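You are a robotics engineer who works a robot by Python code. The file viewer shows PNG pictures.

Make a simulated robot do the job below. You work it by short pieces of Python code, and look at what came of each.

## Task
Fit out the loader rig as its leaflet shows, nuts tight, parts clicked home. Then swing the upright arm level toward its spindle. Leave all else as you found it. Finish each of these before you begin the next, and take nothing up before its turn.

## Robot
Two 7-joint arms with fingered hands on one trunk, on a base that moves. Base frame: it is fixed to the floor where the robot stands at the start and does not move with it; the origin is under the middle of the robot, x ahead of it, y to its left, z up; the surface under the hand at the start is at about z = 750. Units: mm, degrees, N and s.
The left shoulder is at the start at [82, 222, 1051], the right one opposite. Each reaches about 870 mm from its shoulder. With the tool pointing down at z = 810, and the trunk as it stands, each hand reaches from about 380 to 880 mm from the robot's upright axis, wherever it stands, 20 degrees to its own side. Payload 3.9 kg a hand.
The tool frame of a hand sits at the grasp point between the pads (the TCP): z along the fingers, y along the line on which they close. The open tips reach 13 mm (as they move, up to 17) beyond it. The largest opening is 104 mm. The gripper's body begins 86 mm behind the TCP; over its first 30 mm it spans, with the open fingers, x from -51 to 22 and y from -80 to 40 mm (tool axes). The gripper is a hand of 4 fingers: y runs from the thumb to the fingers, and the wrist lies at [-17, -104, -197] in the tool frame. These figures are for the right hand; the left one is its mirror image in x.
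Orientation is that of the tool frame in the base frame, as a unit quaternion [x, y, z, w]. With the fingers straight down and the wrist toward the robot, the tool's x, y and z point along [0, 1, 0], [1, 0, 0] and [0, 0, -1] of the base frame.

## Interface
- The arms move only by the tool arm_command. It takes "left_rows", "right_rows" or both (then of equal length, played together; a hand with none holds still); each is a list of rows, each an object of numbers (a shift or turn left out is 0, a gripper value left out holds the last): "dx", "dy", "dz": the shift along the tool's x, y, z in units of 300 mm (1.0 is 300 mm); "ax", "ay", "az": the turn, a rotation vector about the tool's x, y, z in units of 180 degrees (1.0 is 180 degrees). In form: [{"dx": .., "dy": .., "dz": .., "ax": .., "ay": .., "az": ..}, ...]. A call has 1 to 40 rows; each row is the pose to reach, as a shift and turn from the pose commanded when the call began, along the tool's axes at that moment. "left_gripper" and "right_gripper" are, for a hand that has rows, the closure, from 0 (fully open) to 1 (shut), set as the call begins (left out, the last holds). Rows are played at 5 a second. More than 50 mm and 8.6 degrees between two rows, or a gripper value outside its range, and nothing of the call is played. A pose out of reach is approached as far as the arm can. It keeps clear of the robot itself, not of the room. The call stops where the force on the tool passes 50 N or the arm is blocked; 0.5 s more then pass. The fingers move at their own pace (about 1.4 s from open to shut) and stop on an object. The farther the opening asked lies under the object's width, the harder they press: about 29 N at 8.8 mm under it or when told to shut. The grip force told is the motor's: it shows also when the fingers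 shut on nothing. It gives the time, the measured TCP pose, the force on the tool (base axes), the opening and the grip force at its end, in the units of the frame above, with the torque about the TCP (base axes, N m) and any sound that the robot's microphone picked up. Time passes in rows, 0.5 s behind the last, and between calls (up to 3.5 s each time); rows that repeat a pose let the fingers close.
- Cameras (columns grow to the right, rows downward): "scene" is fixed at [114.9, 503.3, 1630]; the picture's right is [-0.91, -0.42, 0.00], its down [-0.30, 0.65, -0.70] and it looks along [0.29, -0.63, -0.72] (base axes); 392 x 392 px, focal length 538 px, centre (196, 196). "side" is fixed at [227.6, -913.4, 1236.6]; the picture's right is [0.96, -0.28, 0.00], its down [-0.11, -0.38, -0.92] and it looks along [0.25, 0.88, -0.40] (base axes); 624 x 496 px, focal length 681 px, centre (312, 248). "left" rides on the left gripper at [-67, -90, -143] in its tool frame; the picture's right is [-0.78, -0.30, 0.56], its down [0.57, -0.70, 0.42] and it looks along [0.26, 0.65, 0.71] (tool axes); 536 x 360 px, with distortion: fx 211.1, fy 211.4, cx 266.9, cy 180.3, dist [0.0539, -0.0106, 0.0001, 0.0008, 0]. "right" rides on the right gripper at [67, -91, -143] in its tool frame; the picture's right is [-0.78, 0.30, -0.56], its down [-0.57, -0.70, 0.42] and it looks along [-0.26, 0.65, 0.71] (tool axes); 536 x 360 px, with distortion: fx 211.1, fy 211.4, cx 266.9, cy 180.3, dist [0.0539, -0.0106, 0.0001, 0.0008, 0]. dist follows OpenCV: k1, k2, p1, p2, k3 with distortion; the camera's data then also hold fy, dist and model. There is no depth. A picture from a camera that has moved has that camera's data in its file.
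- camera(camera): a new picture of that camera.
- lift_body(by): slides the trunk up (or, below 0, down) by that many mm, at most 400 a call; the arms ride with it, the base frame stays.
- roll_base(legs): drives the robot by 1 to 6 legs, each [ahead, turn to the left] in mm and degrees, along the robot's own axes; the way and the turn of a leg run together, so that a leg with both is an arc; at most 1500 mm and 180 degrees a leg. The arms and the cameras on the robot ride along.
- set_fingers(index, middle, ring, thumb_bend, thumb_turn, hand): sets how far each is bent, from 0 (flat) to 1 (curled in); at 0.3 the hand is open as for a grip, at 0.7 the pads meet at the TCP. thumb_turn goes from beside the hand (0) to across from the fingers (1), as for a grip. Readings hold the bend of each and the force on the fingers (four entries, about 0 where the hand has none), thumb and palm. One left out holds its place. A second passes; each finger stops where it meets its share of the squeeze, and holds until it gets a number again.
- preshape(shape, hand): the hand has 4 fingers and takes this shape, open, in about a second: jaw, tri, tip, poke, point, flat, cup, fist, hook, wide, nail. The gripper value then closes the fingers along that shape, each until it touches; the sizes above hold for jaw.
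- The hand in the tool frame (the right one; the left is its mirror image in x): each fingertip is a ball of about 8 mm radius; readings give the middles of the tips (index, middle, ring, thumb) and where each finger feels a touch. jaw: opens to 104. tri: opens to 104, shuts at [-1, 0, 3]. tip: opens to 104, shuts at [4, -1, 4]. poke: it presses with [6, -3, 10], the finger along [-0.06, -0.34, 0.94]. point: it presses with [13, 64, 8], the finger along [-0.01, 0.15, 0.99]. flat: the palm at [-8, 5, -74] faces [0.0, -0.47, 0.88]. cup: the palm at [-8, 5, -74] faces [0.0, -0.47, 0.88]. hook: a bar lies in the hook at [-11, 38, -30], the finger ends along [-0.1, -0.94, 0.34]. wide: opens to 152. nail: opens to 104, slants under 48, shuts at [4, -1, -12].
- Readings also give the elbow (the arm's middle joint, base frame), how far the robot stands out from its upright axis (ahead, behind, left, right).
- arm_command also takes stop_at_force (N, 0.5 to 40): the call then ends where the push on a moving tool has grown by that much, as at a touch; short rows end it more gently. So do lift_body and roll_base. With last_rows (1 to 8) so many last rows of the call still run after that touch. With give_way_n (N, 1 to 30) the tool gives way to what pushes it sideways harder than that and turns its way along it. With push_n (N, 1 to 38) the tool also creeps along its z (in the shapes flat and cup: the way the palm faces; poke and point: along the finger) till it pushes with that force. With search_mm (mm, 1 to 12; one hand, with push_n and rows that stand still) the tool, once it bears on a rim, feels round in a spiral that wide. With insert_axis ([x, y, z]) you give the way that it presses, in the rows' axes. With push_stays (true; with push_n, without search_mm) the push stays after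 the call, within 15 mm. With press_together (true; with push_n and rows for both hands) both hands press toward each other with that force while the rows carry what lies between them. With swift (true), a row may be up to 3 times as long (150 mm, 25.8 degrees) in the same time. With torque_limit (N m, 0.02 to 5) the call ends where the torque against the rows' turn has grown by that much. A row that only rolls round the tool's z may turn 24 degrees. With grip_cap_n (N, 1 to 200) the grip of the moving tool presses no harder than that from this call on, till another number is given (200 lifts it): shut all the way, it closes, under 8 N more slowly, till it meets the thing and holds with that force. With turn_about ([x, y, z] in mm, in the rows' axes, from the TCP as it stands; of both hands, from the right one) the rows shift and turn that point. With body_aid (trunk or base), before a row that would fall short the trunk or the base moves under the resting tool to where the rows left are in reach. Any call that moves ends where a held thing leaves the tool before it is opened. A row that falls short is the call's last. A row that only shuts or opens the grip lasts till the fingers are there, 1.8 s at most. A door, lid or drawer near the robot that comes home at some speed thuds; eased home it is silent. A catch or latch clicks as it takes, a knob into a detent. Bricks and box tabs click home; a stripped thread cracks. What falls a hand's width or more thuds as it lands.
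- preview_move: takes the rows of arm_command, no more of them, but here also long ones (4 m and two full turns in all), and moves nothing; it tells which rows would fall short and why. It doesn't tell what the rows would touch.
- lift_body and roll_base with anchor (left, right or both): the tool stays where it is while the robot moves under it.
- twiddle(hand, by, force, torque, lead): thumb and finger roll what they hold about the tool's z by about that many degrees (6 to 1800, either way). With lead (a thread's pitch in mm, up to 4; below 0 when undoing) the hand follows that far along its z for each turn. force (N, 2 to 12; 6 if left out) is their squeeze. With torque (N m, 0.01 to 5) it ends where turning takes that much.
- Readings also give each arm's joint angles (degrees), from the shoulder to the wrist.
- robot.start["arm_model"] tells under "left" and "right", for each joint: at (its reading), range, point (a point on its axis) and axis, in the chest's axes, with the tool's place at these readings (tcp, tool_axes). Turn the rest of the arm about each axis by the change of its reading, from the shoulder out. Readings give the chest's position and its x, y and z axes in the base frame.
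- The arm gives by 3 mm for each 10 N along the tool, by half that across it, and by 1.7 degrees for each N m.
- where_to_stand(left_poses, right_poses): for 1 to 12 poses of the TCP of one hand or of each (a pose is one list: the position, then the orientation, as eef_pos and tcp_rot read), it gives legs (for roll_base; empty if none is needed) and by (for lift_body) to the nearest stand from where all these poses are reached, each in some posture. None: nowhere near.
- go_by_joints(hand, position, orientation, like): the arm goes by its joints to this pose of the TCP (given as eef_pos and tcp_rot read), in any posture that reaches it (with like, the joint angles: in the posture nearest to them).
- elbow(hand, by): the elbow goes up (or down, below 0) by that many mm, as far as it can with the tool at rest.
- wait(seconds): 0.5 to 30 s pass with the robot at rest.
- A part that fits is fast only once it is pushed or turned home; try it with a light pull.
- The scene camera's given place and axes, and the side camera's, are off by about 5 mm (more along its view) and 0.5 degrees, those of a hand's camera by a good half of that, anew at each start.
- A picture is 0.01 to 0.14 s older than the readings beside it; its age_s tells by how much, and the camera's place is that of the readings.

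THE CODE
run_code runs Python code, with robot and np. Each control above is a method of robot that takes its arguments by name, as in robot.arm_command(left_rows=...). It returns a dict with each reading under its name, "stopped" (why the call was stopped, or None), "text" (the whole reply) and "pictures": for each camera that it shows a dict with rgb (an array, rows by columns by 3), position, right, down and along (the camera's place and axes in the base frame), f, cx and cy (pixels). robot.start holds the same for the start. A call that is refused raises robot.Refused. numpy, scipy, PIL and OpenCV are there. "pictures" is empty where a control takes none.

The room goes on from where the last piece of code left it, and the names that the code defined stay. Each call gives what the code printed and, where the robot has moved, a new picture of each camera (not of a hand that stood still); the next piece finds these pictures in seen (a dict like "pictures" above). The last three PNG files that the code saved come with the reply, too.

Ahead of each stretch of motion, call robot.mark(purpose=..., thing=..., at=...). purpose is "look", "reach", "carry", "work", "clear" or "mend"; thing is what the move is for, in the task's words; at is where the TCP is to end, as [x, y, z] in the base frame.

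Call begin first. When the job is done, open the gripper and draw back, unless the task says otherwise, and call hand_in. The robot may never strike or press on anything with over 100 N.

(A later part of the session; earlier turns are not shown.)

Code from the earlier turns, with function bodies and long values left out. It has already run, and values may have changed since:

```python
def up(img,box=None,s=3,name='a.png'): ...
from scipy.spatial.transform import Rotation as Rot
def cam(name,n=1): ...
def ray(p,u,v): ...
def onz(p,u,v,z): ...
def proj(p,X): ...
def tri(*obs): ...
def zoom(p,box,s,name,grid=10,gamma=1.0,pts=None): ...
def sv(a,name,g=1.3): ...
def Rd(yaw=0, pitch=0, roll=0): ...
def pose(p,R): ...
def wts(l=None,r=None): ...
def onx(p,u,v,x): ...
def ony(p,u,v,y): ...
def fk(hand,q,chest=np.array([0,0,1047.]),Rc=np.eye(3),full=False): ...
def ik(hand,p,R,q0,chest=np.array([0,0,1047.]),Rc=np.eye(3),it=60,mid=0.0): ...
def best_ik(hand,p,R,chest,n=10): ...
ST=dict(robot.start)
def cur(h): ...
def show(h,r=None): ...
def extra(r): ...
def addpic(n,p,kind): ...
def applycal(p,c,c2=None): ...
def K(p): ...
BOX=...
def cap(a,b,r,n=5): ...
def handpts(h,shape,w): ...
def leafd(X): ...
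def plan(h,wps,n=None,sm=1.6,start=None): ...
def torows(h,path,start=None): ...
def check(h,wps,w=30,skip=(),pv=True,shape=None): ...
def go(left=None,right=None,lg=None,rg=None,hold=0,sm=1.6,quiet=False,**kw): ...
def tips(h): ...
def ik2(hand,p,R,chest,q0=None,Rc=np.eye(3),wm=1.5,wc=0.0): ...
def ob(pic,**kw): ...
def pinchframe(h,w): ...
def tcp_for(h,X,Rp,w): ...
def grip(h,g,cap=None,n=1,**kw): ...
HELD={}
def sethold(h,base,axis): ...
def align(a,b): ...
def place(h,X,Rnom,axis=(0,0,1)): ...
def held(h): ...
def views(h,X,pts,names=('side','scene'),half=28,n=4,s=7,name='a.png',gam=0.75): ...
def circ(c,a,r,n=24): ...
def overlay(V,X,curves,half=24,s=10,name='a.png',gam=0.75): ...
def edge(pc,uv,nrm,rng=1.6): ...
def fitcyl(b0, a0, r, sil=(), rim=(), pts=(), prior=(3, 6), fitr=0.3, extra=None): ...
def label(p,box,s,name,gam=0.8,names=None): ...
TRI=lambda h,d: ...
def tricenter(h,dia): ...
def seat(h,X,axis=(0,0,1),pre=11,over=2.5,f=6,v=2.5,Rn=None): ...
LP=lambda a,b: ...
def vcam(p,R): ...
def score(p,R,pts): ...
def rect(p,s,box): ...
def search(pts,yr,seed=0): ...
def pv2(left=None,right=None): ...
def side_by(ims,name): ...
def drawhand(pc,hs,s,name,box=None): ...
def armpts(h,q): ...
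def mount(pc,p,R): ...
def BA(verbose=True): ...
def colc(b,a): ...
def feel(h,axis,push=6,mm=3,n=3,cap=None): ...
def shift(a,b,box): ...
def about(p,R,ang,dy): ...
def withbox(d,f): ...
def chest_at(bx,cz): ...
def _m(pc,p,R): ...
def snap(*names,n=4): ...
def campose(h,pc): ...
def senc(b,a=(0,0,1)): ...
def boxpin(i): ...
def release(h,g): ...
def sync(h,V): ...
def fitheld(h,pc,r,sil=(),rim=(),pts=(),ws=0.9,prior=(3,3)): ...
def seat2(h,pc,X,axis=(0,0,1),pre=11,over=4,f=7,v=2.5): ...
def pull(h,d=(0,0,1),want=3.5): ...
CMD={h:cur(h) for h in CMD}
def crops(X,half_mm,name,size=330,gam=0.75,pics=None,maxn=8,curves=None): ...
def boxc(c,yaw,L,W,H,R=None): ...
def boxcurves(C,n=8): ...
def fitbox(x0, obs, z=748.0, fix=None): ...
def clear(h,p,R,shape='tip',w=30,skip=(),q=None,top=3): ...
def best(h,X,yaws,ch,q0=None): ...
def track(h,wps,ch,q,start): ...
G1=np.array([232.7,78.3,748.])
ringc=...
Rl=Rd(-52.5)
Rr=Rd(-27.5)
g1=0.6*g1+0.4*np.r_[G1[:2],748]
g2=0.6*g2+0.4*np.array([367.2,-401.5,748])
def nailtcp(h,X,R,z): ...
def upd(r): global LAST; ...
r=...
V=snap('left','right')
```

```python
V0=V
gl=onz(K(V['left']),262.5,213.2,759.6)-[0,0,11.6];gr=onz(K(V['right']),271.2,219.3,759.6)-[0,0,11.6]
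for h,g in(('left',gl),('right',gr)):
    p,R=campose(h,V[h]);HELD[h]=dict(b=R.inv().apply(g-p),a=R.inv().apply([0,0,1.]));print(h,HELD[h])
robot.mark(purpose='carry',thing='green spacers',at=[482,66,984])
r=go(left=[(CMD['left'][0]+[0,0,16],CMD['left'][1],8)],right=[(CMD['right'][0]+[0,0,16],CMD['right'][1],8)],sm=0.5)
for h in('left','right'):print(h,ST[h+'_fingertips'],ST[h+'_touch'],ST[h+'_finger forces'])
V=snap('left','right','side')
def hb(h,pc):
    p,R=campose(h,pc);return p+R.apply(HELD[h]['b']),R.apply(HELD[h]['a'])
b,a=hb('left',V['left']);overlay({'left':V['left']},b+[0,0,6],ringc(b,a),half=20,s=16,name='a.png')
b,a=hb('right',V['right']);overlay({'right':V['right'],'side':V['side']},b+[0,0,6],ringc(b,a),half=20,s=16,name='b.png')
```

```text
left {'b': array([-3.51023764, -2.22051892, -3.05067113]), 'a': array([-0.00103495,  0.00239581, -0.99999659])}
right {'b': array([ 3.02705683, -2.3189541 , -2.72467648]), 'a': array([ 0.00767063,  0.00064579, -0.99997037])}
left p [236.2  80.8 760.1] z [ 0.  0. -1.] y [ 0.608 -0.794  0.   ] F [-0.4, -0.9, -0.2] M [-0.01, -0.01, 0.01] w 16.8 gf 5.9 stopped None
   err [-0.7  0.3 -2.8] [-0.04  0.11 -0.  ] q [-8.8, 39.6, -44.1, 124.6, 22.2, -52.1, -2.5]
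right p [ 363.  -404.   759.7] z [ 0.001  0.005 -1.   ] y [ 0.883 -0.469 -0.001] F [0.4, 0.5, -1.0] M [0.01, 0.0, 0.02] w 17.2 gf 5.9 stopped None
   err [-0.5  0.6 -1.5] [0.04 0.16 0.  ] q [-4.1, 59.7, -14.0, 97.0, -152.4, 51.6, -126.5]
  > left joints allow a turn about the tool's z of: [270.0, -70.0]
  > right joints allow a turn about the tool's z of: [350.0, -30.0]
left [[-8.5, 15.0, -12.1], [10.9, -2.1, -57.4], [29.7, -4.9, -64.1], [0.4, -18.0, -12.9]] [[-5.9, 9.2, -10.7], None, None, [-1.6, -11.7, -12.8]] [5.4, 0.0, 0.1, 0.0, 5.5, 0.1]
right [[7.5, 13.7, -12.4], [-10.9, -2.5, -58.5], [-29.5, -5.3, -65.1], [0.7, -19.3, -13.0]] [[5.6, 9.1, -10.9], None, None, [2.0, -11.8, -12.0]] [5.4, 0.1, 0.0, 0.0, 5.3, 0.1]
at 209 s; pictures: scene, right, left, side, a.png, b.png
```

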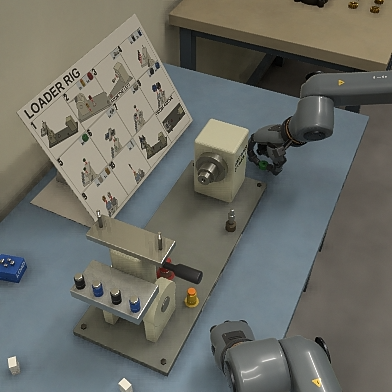

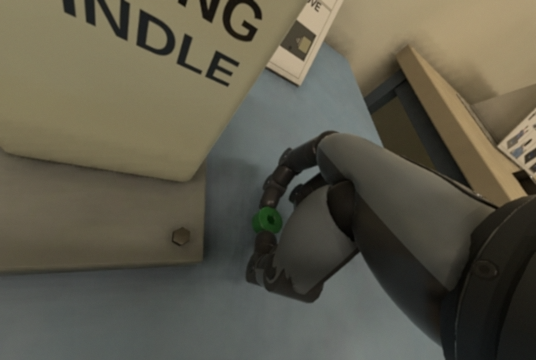

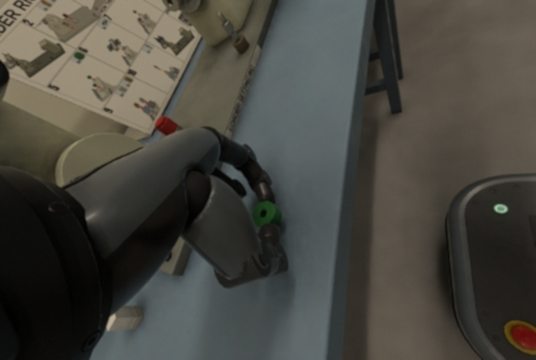

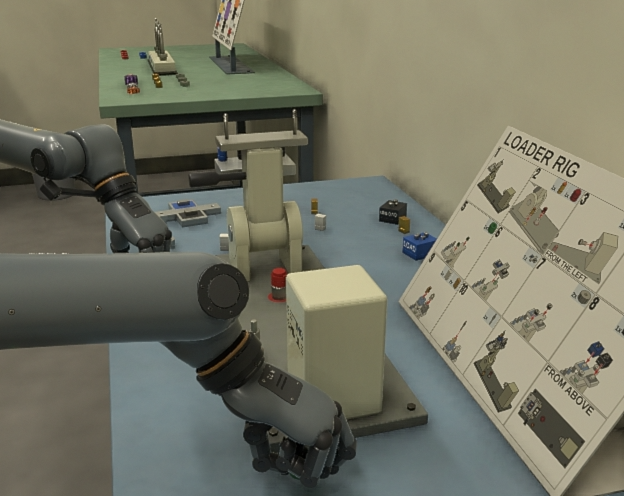

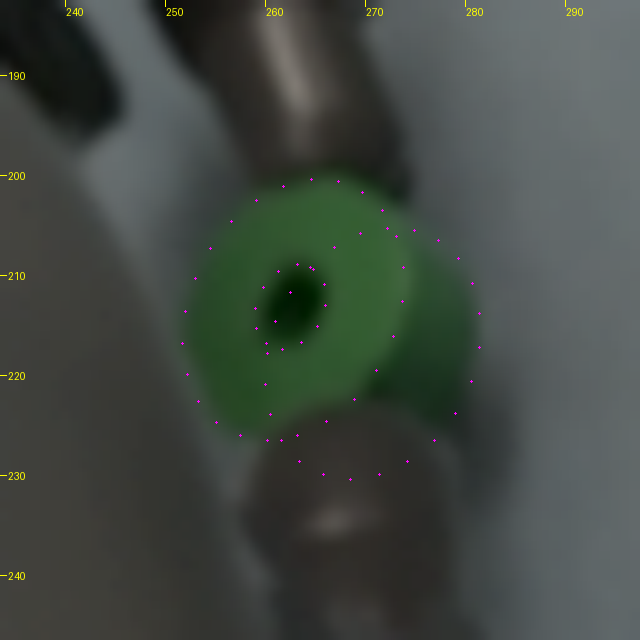

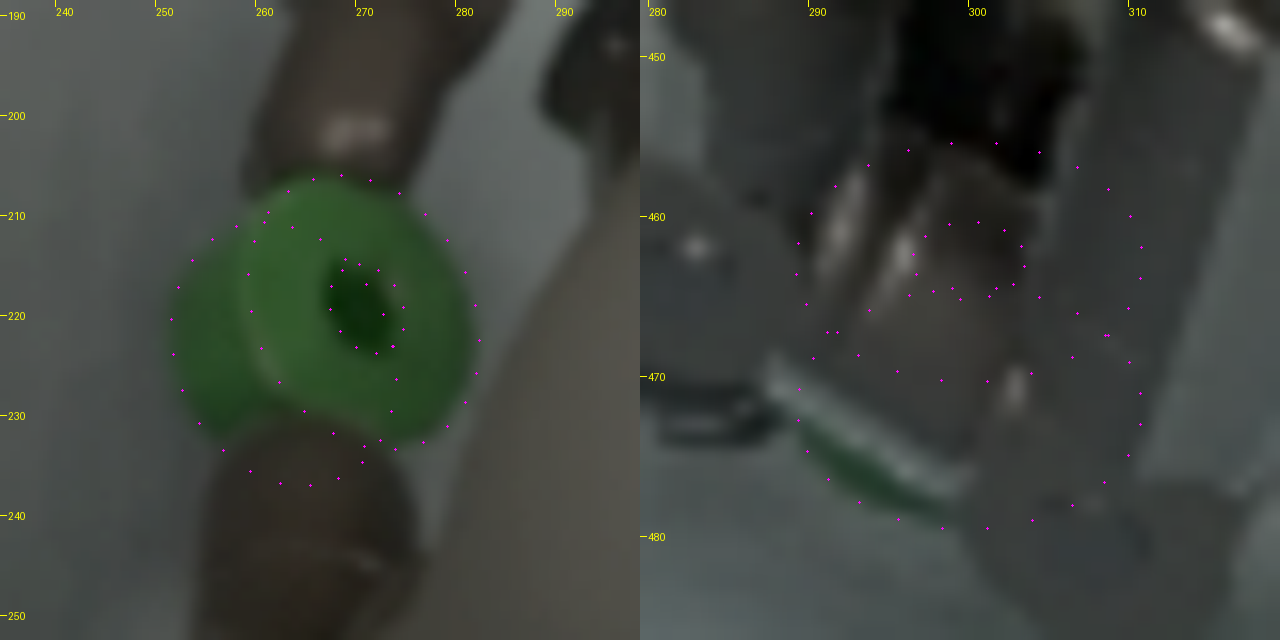

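```python
_handpts=handpts if '_handpts' not in globals() else _handpts
def handpts(h,shape,w):
    if shape!='nail': return _handpts(h,'jaw' if shape=='wide' else shape,w)
    g=w/2+8;s=[]
    def curl(x0): return cap((x0,22,-85),(x0,31,-38),11)+cap((x0,31,-38),(x0,8,-24),10,3)+cap((x0,8,-24),(x0,-5,-50),9,3)
    s+=cap((13,22,-85),(12,36+.6*g,-52),11)+cap((12,36+.6*g,-52),(10,g+22,-23),10)+cap((10,g+22,-23),(8,g,-12),9,3)
    s+=curl(-12)+curl(-38)
    s+=cap((0,-g,-13),(0,-g-26,-15),10,3)+cap((0,-g-26,-15),(0,-40-.5*g,-52),12)+cap((0,-40-.5*g,-52),(3,-45,-105),18)
    for x in(0,-30): s+=cap((x,12,-95),(x,-70,-165),22)
    s+=cap((-17,-75,-165),(-17,-104,-197),42,3)
    s+=[(np.array((67,-91,-143.)),20),(np.array((60,-100,-160.)),22)]
    P=np.array([a for a,b in s],float);r=np.array([b for a,b in s],float)
    if h=='left':P[:,0]*=-1
    return P,r
SN=np.array([378.3,66.8,984.2]);SF=np.array([482.3,67.0,984.2])
sync('left',V);sync('right',V)
pF,RF=place('left',SF+[0,0,44],Rd(-55))
wl=[((245,105,820),Rd(-55),30),((285,190,900),Rd(-78)),((325,200,1045),Rd(-75)),((440,110,1062),RF),(pF+[0,0,14],RF),(pF,RF,10)]
wr=[(CMD['right'][0]+[-8,-4,50],CMD['right'][1],25),((330,-390,950),Rd(-15)),((350,-300,1040),Rd(0)),((365,-170,1060),Rd(15))]
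check('left',wl,w=17,skip=('table',),pv=False);check('right',wr,w=17,skip=('table',),pv=False)
if pv2(left=wl,right=wr):
    r=go(left=wl,right=wr)
    V=snap('left','right','side','scene')
    for h in('left','right'):print(h,ST[h+'_fingertips'],ST[h+'_touch'],ST[h+'_finger forces'])
    studc=lambda S:[circ(S+[0,0,z],(0,0,1),3,10) for z in(0,18,36)]
    b,a=hb('left',V['left']);print(b,a)
    overlay({'left':V['left'],'side':V['side']},b+[0,0,-8],ringc(b,a)+studc(SF),half=24,s=14,name='a.png')
    overlay({'right':V['right'],'scene':V['scene']},b+[0,0,-8],ringc(b,a)+studc(SF),half=20,s=14,name='b.png')
```

```text
left 17 rows; q end [ 55.  49. -46. 102.  74. -66.   1.] err 0.0 min margin 9 [(10.3, 'studF', 16, [0, -16, -13]), (33.7, 'side', 5, [38, 31, -38]), (36.3, 's1', 6, [38, 31, -38]), (41.7, 'handle', 2, [30, 12, -95])]
right 13 rows; q end [  44.   83.  -34.  122. -108.   67. -143.] err 0.0 min margin 14 [(25.2, 'plate', 0, [0, -42, -15]), (43.9, 'head', 0, [0, -8, -112]), (78.0, 'flange', 0, [67, -91, -143]), (159.9, 'nose', 6, [8, 16, -12])]
every row is in reach
left p [ 486.6   65.1 1024.1] z [-0.001  0.002 -1.   ] y [ 0.576 -0.817 -0.002] F [-0.5, -0.6, -0.4] M [-0.02, 0.0, -0.01] w 16.7 gf 6.3 stopped None
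   err [ 0.1 -2.1 -1.1] [0.26 0.06 0.17] q [50.9, 43.4, -38.9, 101.5, 68.7, -71.7, -0.8]
right p [ 364.6 -169.9 1059.7] z [ 0.001 -0.008 -1.   ] y [ 0.965  0.261 -0.001] F [0.9, -0.9, 0.3] M [0.01, 0.02, 0.0] w 16.9 gf 6.4 stopped None
   err [-0.4  0.1 -0.3] [-0.48 -0.06  0.11] q [34.5, 73.8, -20.9, 122.3, -113.3, 75.6, -146.3]
  > left joints allow a turn about the tool's z of: [100.0, -190.0]
  > right joints allow a turn about the tool's z of: [330.0, -20.0]
left [[-8.5, 15.0, -12.1], [10.9, -2.1, -57.4], [29.7, -4.9, -64.1], [0.4, -18.0, -12.9]] [[-7.1, 7.8, -11.7], None, None, [-1.8, -12.2, -13.2]] [5.5, 0.0, 0.1, 0.1, 5.3, 0.0]
right [[7.5, 13.7, -12.4], [-10.9, -2.5, -58.5], [-29.5, -5.3, -65.1], [0.7, -19.3, -13.0]] [[7.0, 9.1, -11.2], None, None, [2.3, -12.2, -13.1]] [5.2, 0.0, 0.1, 0.1, 5.3, 0.1]
[ 483.60117408   65.16998811 1027.47577495] [ 0.00094907 -0.00305621  0.99999488]
at 213 s; pictures: scene, right, left, side, a.png, b.png
```

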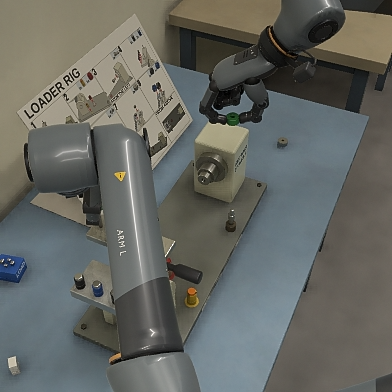

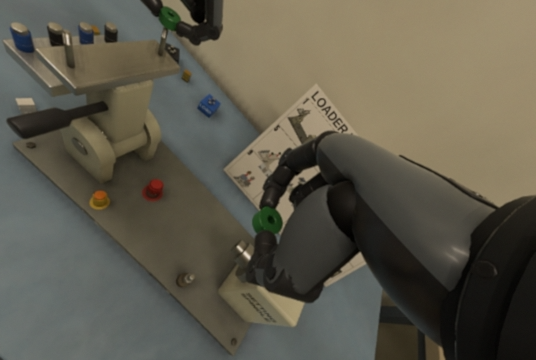

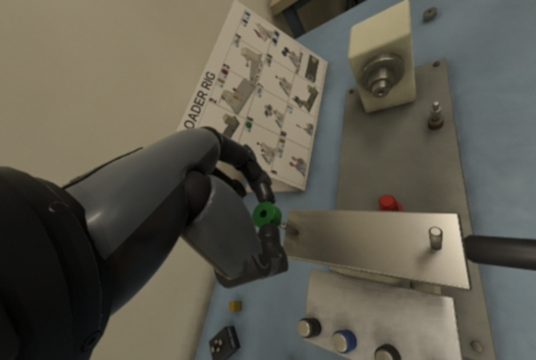

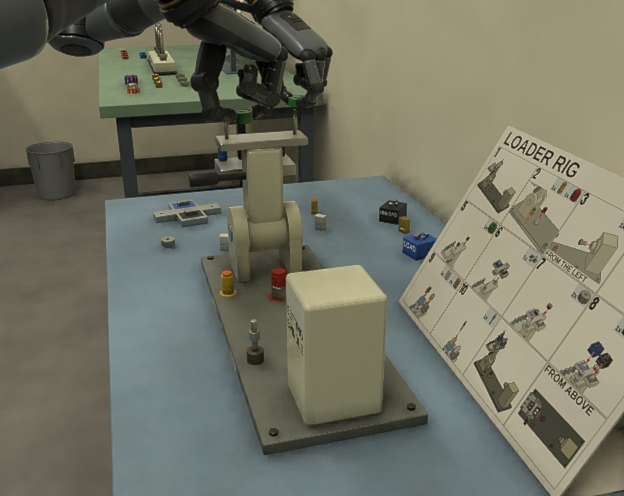

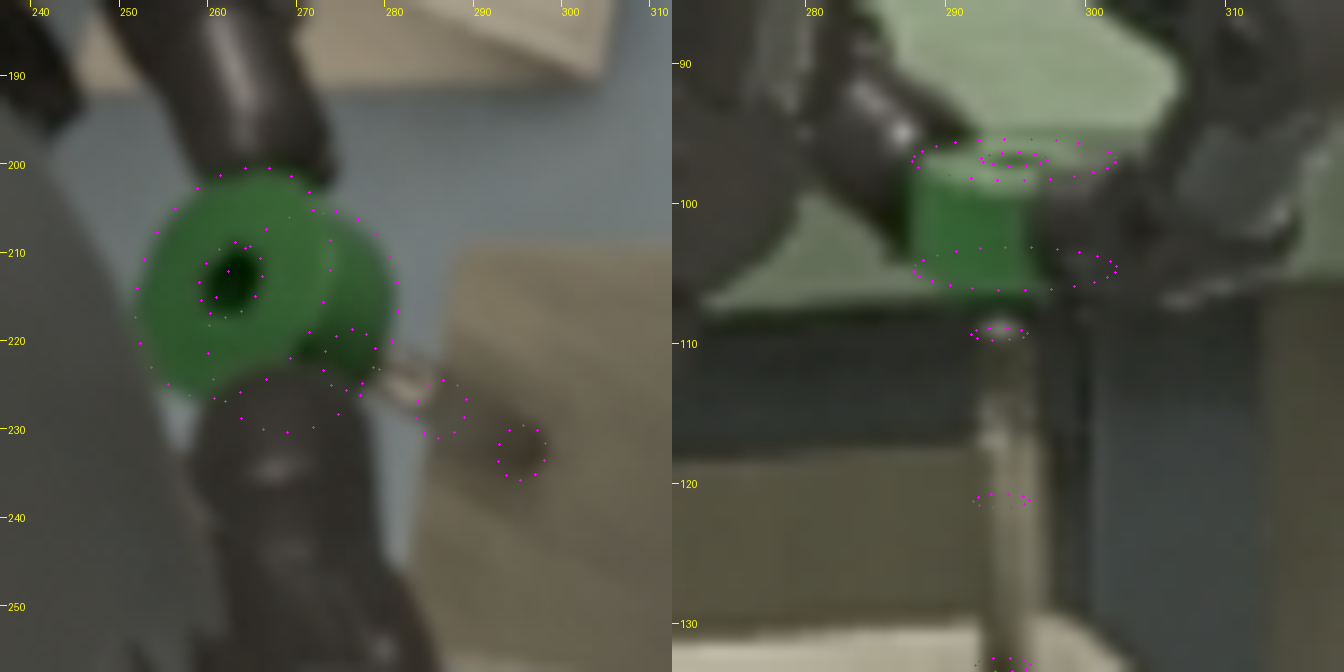

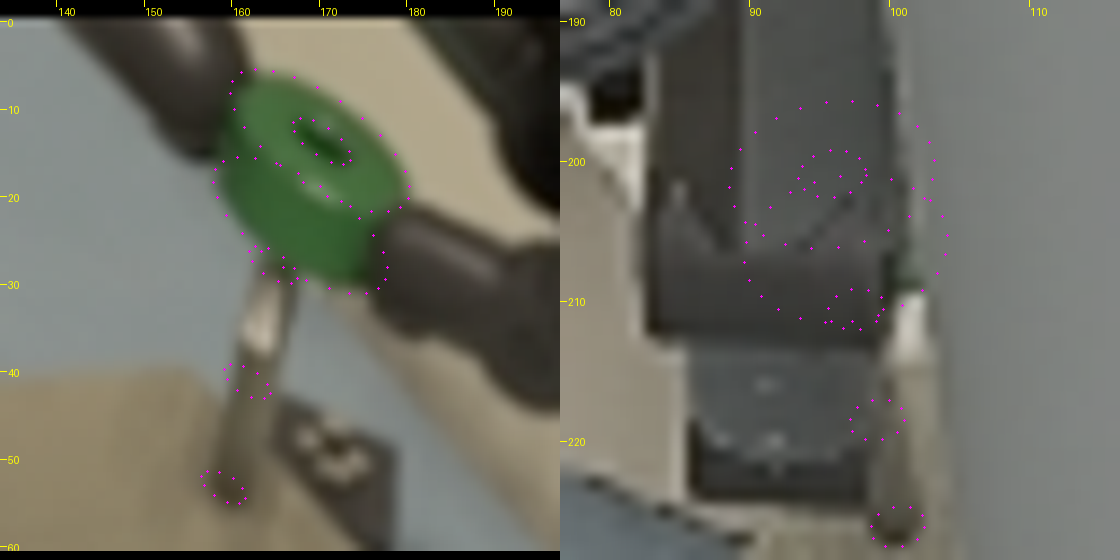

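```python
addpic('L15',V['left'],'left');addpic('R9',V['right'],'right')
def slide(h,pc,X,pre,over=2,f=4,v1=3,v2=7,eng=10):
    pm,Rm_=campose(h,pc);p,R=place(h,X,Rm_);dp=p-pm;dR=R*Rm_.inv();print('shift',dp.round(1),'turn',np.degrees(dR.as_rotvec()).round(1))
    p=CMD[h][0]+dp;R=dR*CMD[h][1];z=np.array([0,0,1.])
    r=go(**{h:[(p+z*pre,R,3),(p+z*(pre-eng),R,v1),(p+z*3,R,v2),(p-z*over,R,2.5)]},stop_at_force=f,sm=1.0,quiet=True);show(h)
    b,a=held(h);print('held-target',(b-X).round(1),a.round(3),ST[h+'_fingertips'],ST[h+'_touch']);return r
robot.mark(purpose='carry',thing='green spacer',at=[485,67,981])
r=slide('left',V['left'],SF,pre=40)
V=snap('left','right','side')
b,a=hb('left',V['left']);print(b,a)
overlay({'left':V['left'],'side':V['side'],'right':V['right']},b+[0,0,8],ringc(b,a)+studc(SF),half=20,s=13,name='a.png')
```

```text
shift [ -1.3   1.8 -43.3] turn [-0.2 -0.1  0. ]
  > left joints allow a turn about the tool's z of: [100.0, -170.0]
  > stopped in row 12 (left hand): the force on the tool changed by as much as was asked; the commanded pose now lies on the row's line, as far along as the tool got
left p [486.4  67.1 980.6] z [ 0.  0. -1.] y [ 0.576 -0.817  0.   ] F [-0.3, 0.0, 0.8] M [-0.01, 0.0, 0.0] w 16.9 gf 6.5 stopped stopped in row 12 (left hand): the force on the tool changed by as much as was asked; the commanded pose now lies on the row's line, as far along as the tool got
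held-target [-0.  -0.1 -0.5] [ 0.001 -0.003  1.   ] [[-8.5, 15.0, -12.1], [10.9, -2.1, -57.4], [29.7, -4.9, -64.1], [0.0, -18.3, -14.3]] [[-6.3, 8.8, -9.9], None, None, [-1.9, -11.8, -12.7]]
[482.85048849  68.23821186 982.37180383] [ 0.00273003 -0.0018833   0.9999945 ]
at 216 s; pictures: scene, left, side, a.png
```

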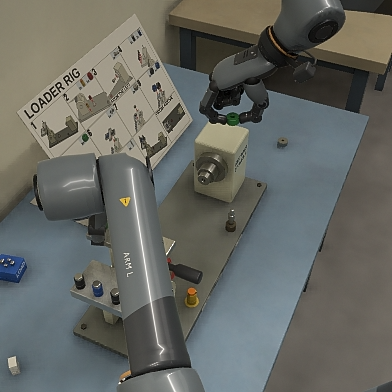

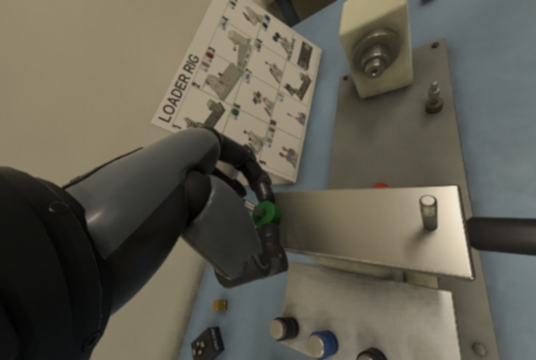

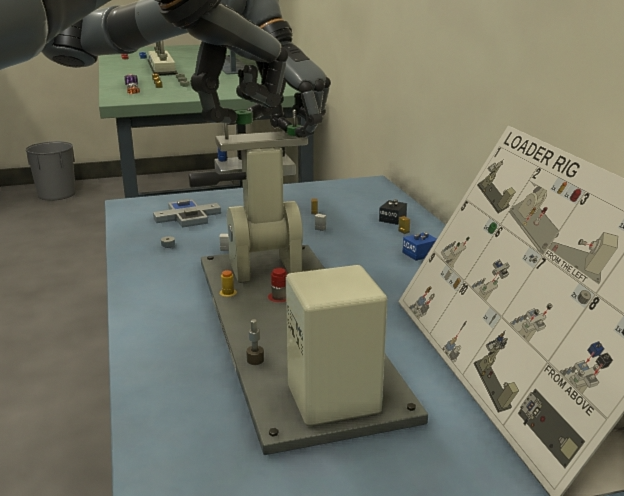

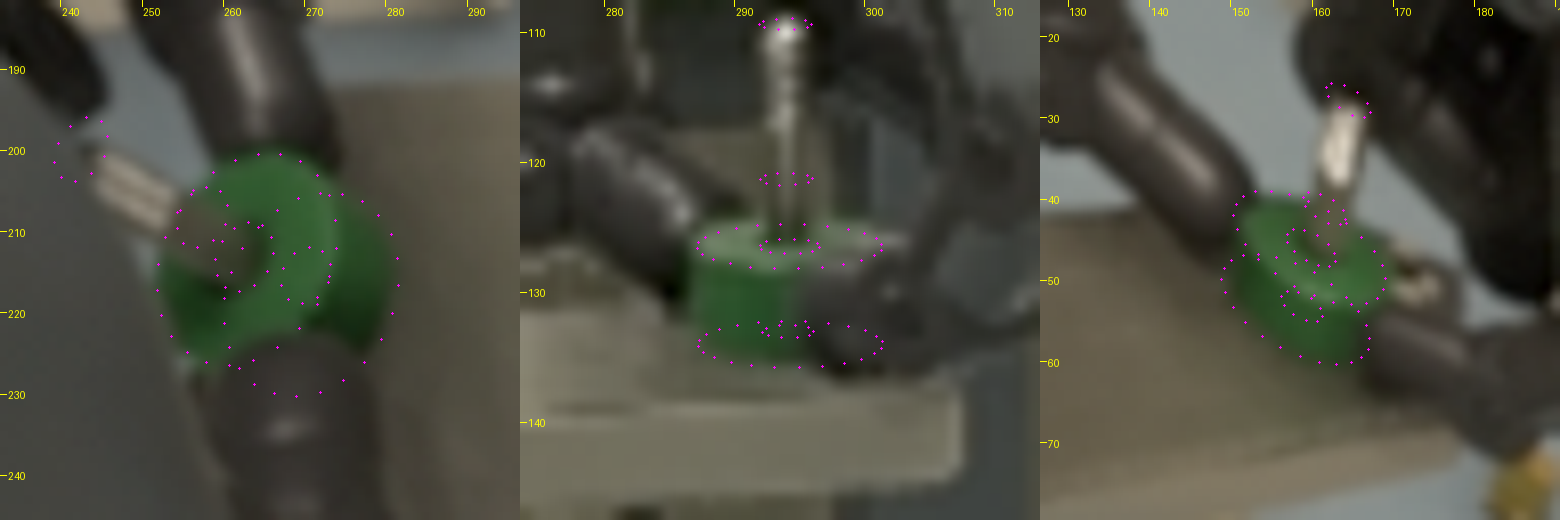

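```python
robot.mark(purpose='clear',thing='green spacer',at=[470,250,1050])
release('left',0.68)
p0,R0=CMD['left']
BOX['gF']=(tuple(SF-[11,11,0]),tuple(SF+[11,11,11.6]))
pN,RN=place('right',SN+[0,0,44],Rd(30))
wl=[(p0+[0,0,20],R0,14),(p0+[0,2,58],R0,25),((470,250,1050),Rd(-65))]
wr=[((366,-140,1060),Rd(18),12),((372,0,1062),RN,35),(pN+[0,-4,14],RN,30),(pN,RN,10)]
check('left',wl,w=33,skip=('table',),pv=False);check('right',wr,w=17,skip=('table',),pv=False)
def handgap(wl,wr,wL=33,wR=17):
    N=max(len(plan('left',wl)),len(plan('right',wr)));o=[]
    for (p,R),(q,S) in zip(plan('left',wl,N),plan('right',wr,N)):
        A,ra=handpts('left',ST['left_shape'],wL);B,rb=handpts('right',ST['right_shape'],wR)
        o.append((np.linalg.norm((R.apply(A)+p)[:,None]-(S.apply(B)+q)[None],axis=2)-ra[:,None]-rb[None]).min())
    return np.round(o)
print(handgap(wl,wr))
if pv2(left=wl,right=wr) and handgap(wl,wr).min()>25:
    robot.mark(purpose='carry',thing='green spacer',at=[float(x) for x in pN-[0,0,44]])
    r=go(left=wl,right=wr)
    V=snap('left','right','side','scene')
    print(ST['right_fingertips'],ST['right_touch'],ST['right_finger forces'])
    b,a=hb('right',V['right']);print(b,a)
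    overlay({'right':V['right'],'side':V['side']},b+[0,0,-8],ringc(b,a)+studc(SN),half=24,s=14,name='a.png')
    overlay({'left':V['left'],'scene':V['scene']},b+[0,0,-8],ringc(b,a)+studc(SN),half=22,s=14,name='b.png')
```

```text
left p [484.8  67.  980.7] z [ 0.  0. -1.] y [ 0.576 -0.817  0.   ] F [0.5, -0.1, -0.2] M [-0.03, 0.03, -0.02] w 36.6 gf 5.9 stopped None
   tips [[-10.3, 24.4, -11.5], [11.0, -3.2, -46.7], [30.2, -7.4, -55.1], [-1.3, -24.4, -13.6]] ff [0.0, 0.0, 0.1, 0.1, 0.1, 0.1]
  > left joints allow a turn about the tool's z of: [100.0, -170.0]
left 9 rows; q end [ 46.  67. -30.  98. 100. -74. -33.] err 0.0 min margin 40 [(-0.7, 'gF', 0, [0, -24, -13]), (0.9, 'studF', 0, [12, 2, -37]), (3.9, 'top', 0, [-8, 24, -12]), (115.6, 's4', 7, [-8, 24, -12])]
right 12 rows; q end [  87.   47.  -77.  103. -113.   60. -128.] err 0.0 min margin 22 [(9.6, 'studN', 11, [0, -16, -13]), (44.4, 'top', 11, [0, -16, -13]), (53.7, 'arm', 11, [8, 16, -12]), (168.1, 'head', 0, [-38, 8, -24])]
[180. 170. 155. 131. 107.  94.  88.  82.  78.  82.  95. 100.]
every row is in reach
left p [ 471.8  251.8 1050.4] z [ 0.001 -0.006 -1.   ] y [ 0.425 -0.905  0.006] F [-0.2, 0.4, -1.0] M [0.01, 0.01, -0.02] w 33.2 gf 0.0 stopped None
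   err [1.8 1.8 0.4] [-0.34 -0.07  0.18] q [40.7, 59.9, -20.7, 97.3, 92.4, -80.2, -32.0]
right p [ 381.1   64.6 1024.5] z [-0.002  0.004 -1.   ] y [ 0.865  0.501 -0.   ] F [-0.3, 0.4, 0.0] M [0.02, 0.01, 0.01] w 16.6 gf 5.7 stopped None
   err [-0.7 -0.8 -1. ] [-0.19 -0.05  0.1 ] q [59.1, 35.5, -46.4, 104.5, -131.4, 80.2, -142.2]
  > left joints allow a turn about the tool's z of: [140.0, -190.0]
  > right joints allow a turn about the tool's z of: [350.0, -20.0]
[[7.7, 13.2, -11.7], [-10.9, -2.5, -58.5], [-29.5, -5.3, -65.1], [0.5, -18.7, -12.8]] [[7.3, 7.8, -12.0], None, None, [1.6, -12.8, -13.2]] [4.7, 0.0, 0.1, 0.1, 4.7, 0.1]
[ 377.80607379   67.20176097 1026.5899908 ] [-0.00320604  0.00272328  0.99999115]
at 221 s; pictures: scene, right, left, side, a.png, b.png
```

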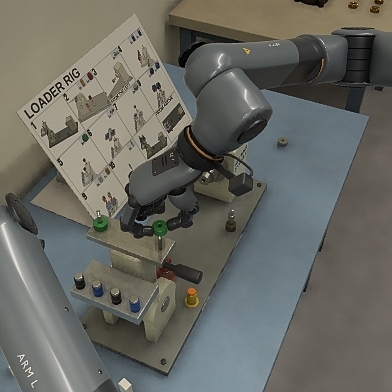

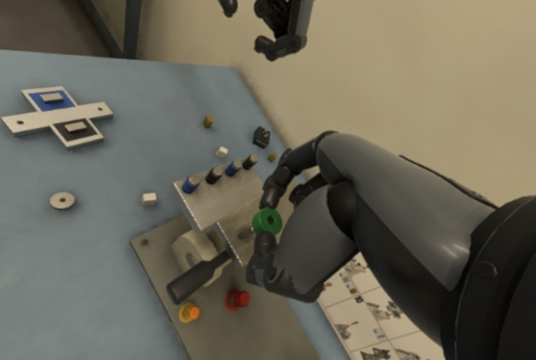

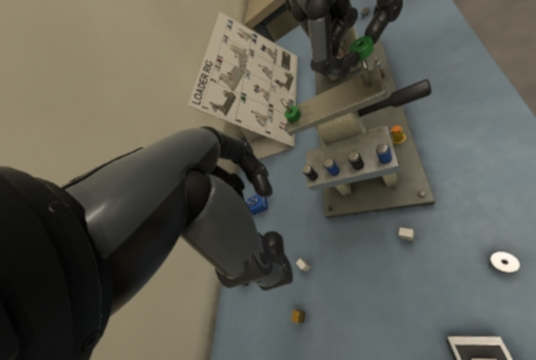

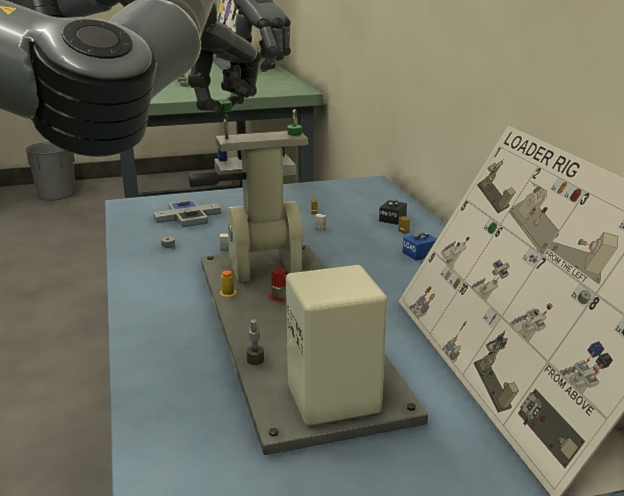

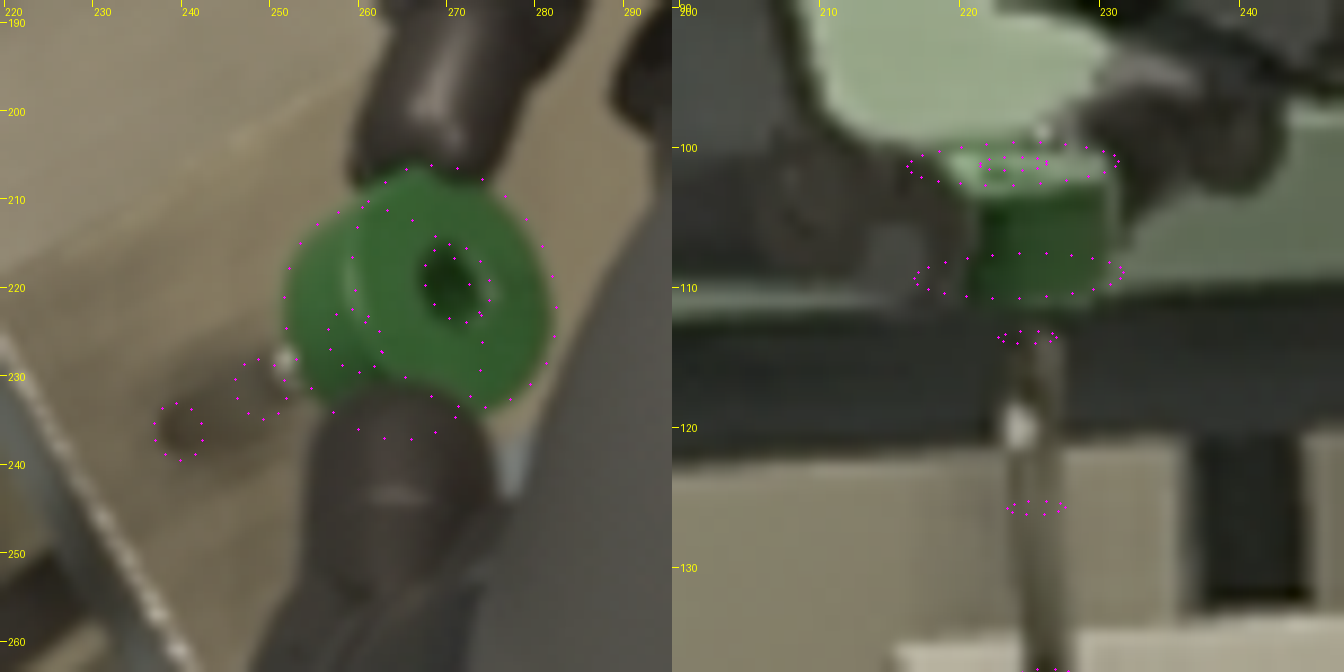

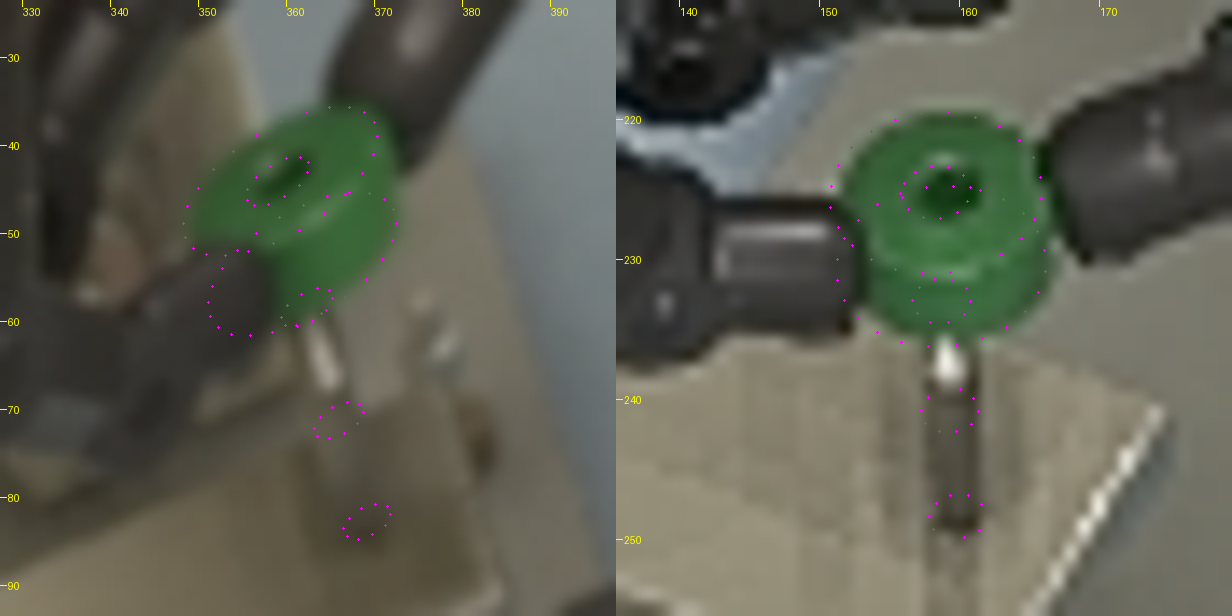

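```python
addpic('L16',V['left'],'left');addpic('R10',V['right'],'right')
r=slide('right',V['right'],SN+[0.6,0,0],pre=40)
V=snap('left','right','side','scene')
b,a=hb('right',V['right']);print(b,a)
overlay({'right':V['right'],'side':V['side'],'scene':V['scene']},b+[0,0,8],ringc(b,a)+studc(SN),half=20,s=13,name='a.png')
```

```text
shift [  1.1  -0.4 -42.4] turn [0.2 0.2 0. ]
  > right joints allow a turn about the tool's z of: [320.0, -20.0]
right p [382.3  64.6 980.8] z [ 0.     0.004 -1.   ] y [0.865 0.501 0.002] F [-0.3, -0.2, 2.8] M [0.03, 0.05, -0.01] w 16.4 gf 6.0 stopped None
held-target [-0.1 -0.8 -0.7] [-0.004  0.002  1.   ] [[7.7, 13.2, -11.7], [-10.9, -2.5, -58.5], [-29.5, -5.3, -65.1], [0.5, -18.7, -12.8]] [[5.3, 7.5, -11.0], None, None, [2.5, -13.5, -12.6]]
[378.75467042  65.95149188 984.77352579] [-0.0035544   0.00368604  0.99998689]
at 224 s; pictures: scene, right, side, a.png
```

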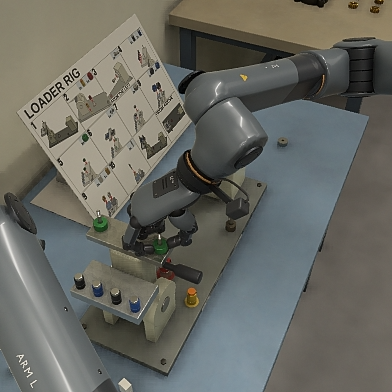

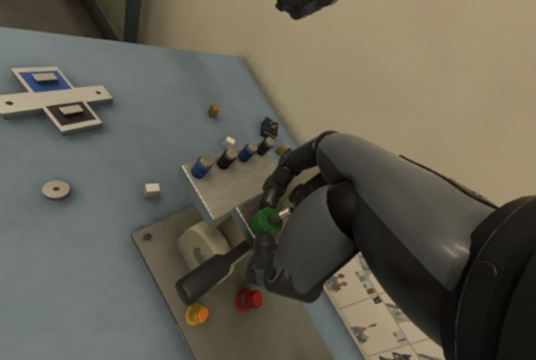

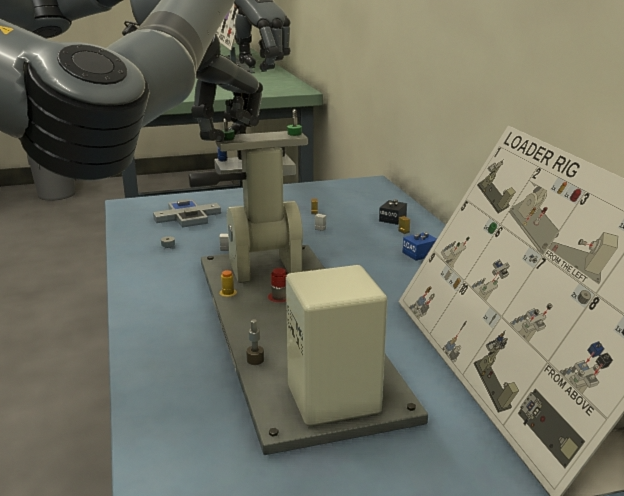

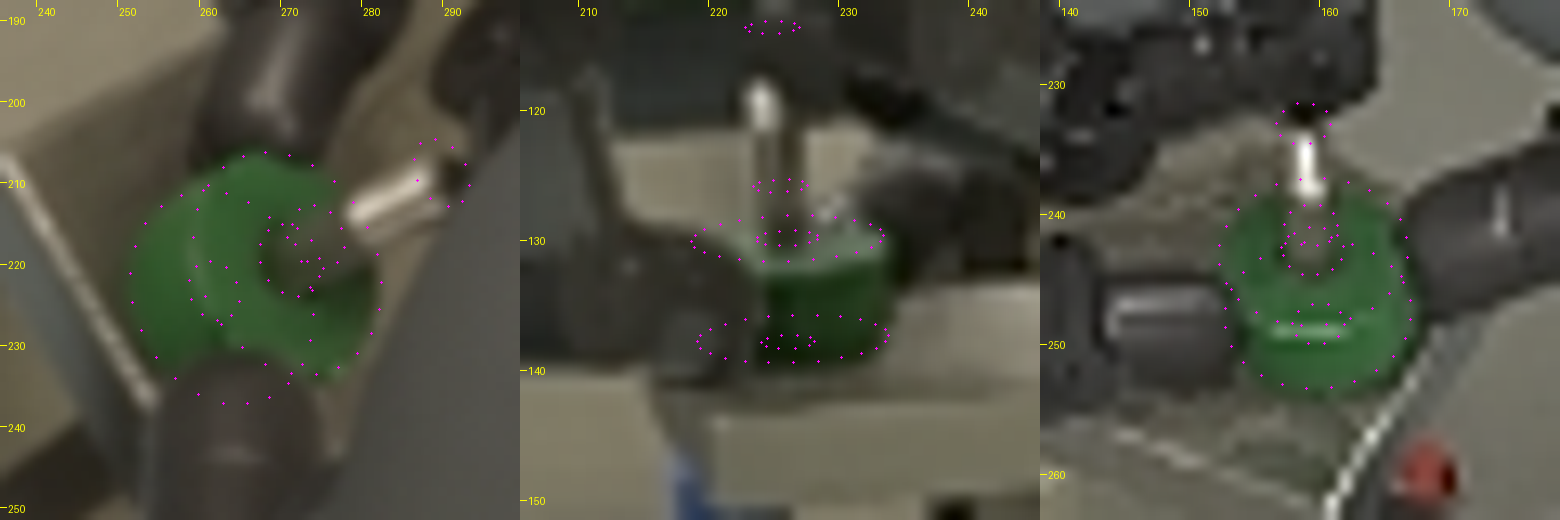

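```python
PC=np.array([340.2,384.5,748.]);PY=8.4;PH=13.5
def platepts(b,R,H=13.5):
    o=np.array([(67,-14),(67,14),(26.5,14),(26.5,56.5),(-26.5,56.5),(-26.5,14),(-67,14),(-67,-14),(-26.5,-14),(-26.5,-56.5),(26.5,-56.5),(26.5,-14),(67,-14)],float)
    c=[]
    for i in range(12):
        n=max(2,int(np.linalg.norm(o[i+1]-o[i])/7));c.append(np.c_[np.linspace(o[i],o[i+1],n),np.full(n,H)])
    c+=[np.c_[np.tile(o[i],(3,1)),[0,H/3,2*H/3]] for i in range(12)]
    c+=[circ((s*52.1,0,H),(0,0,1),3.5,10) for s in(-1,1)]
    return [R.apply(x)+b for x in c]
Rz=lambda a:Rot.from_euler('z',a,degrees=True)
robot.mark(purpose='clear',thing='green spacer',at=[365,-170,1060])
release('right',0.68)
BOX['gN']=(tuple(SN-[11,11,0]),tuple(SN+[11,11,11.6]))
p0,R0=CMD['right']
pl,Rl=tcp_for('left',PC+[0,0,10],Rd(PY-32.3),64)
print(pl,Rl.apply([0,1,0]),Rl.apply([0,0,1]))
wr=[(p0+[0,0,20],R0,14),(p0+[0,-2,60],R0,25),((390,-150,1055),Rd(22))]
wl=[((400,350,930),Rd(-35)),(pl+[0,0,30],Rl)]
check('left',wl+[(pl,Rl)],w=90,skip=('table',),pv=False,shape='tip');check('right',wr,w=33,skip=('table',),pv=False)
if pv2(left=wl+[(pl,Rl)],right=wr):
    robot.mark(purpose='reach',thing='cross plate',at=[float(x) for x in pl])
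    r=go(left=wl,right=wr,lg=0.135)
    V=snap('left','right','side','scene')
    print(ST['left_fingertips'],tips('left').round(1)[[0,3]])
    overlay({'left':V['left']},PC+[0,0,10],platepts(PC,Rz(PY)),half=62,s=8,name='a.png')
    overlay({'right':V['right'],'side':V['side']},(SN+SF)/2,ringc(SN)+ringc(SF)+studc(SN)+studc(SF),half=50,s=7,name='b.png')
```

```text
right p [381.6  66.2 980.9] z [-0.002  0.004 -1.   ] y [ 0.865  0.501 -0.   ] F [-0.6, -0.3, -0.5] M [0.01, -0.04, -0.03] w 35.8 gf 5.3 stopped None
   tips [[9.0, 21.8, -12.8], [-10.9, -2.4, -49.3], [-29.7, -6.1, -56.2], [1.0, -24.2, -14.3]] ff [0.1, 0.0, 0.0, 0.0, 0.0, 0.1]
  > right joints allow a turn about the tool's z of: [320.0, -20.0]
[342.56775072 389.05492094 761.65657651] [ 0.95614372 -0.29231457  0.01847624] [ 0.01701519 -0.00754009 -0.9998268 ]
left 10 rows; q end [-13.  60. -18. 106.  48. -34.   6.] err 0.0 min margin 29 [(91.1, 's4', 1, [-7, 53, 4]), (93.5, 's3', 1, [-7, 53, 4]), (102.4, 'side', 1, [-7, 53, 4]), (148.6, 's2', 4, [-13, 52, -42])]
right 10 rows; q end [  77.   86.  -72.  117.  -99.   52. -147.] err 0.0 min margin 25 [(-2.6, 'gN', 0, [0, -24, -13]), (-0.0, 'studN', 0, [-12, 2, -37]), (4.0, 'top', 0, [8, 24, -12]), (109.4, 'studF', 6, [10, 46, -23])]
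every row is in reach
left p [344.6 389.7 791.6] z [ 0.014 -0.009 -1.   ] y [ 0.955 -0.296  0.016] F [0.3, 0.3, -0.7] M [0.01, -0.04, -0.01] w 89.3 gf 0.0 stopped None
   err [ 2.   0.6 -0.1] [-0.1   0.15 -0.25] q [-14.3, 61.5, -13.4, 110.6, 50.4, -38.4, 5.3]
right p [ 391.4 -151.2 1054.3] z [-0.002  0.001 -1.   ] y [ 0.928  0.373 -0.001] F [0.1, -0.2, -0.6] M [0.0, 0.03, 0.05] w 33.1 gf 0.1 stopped None
   err [ 1.4 -1.2 -0.7] [ 0.06  0.09 -0.08] q [39.2, 69.2, -25.7, 115.5, -111.9, 72.9, -155.0]
  > left joints allow a turn about the tool's z of: [190.0, -230.0]
  > right joints allow a turn about the tool's z of: [340.0, -10.0]
[[-11.2, 52.1, 4.9], [10.9, -4.4, -46.0], [30.7, -6.8, -53.6], [0.0, -54.1, 2.5]] [[391.1 363.5 787.6]
 [293.  405.7 788.2]]
at 228 s; pictures: scene, right, left, side, a.png, b.png
```

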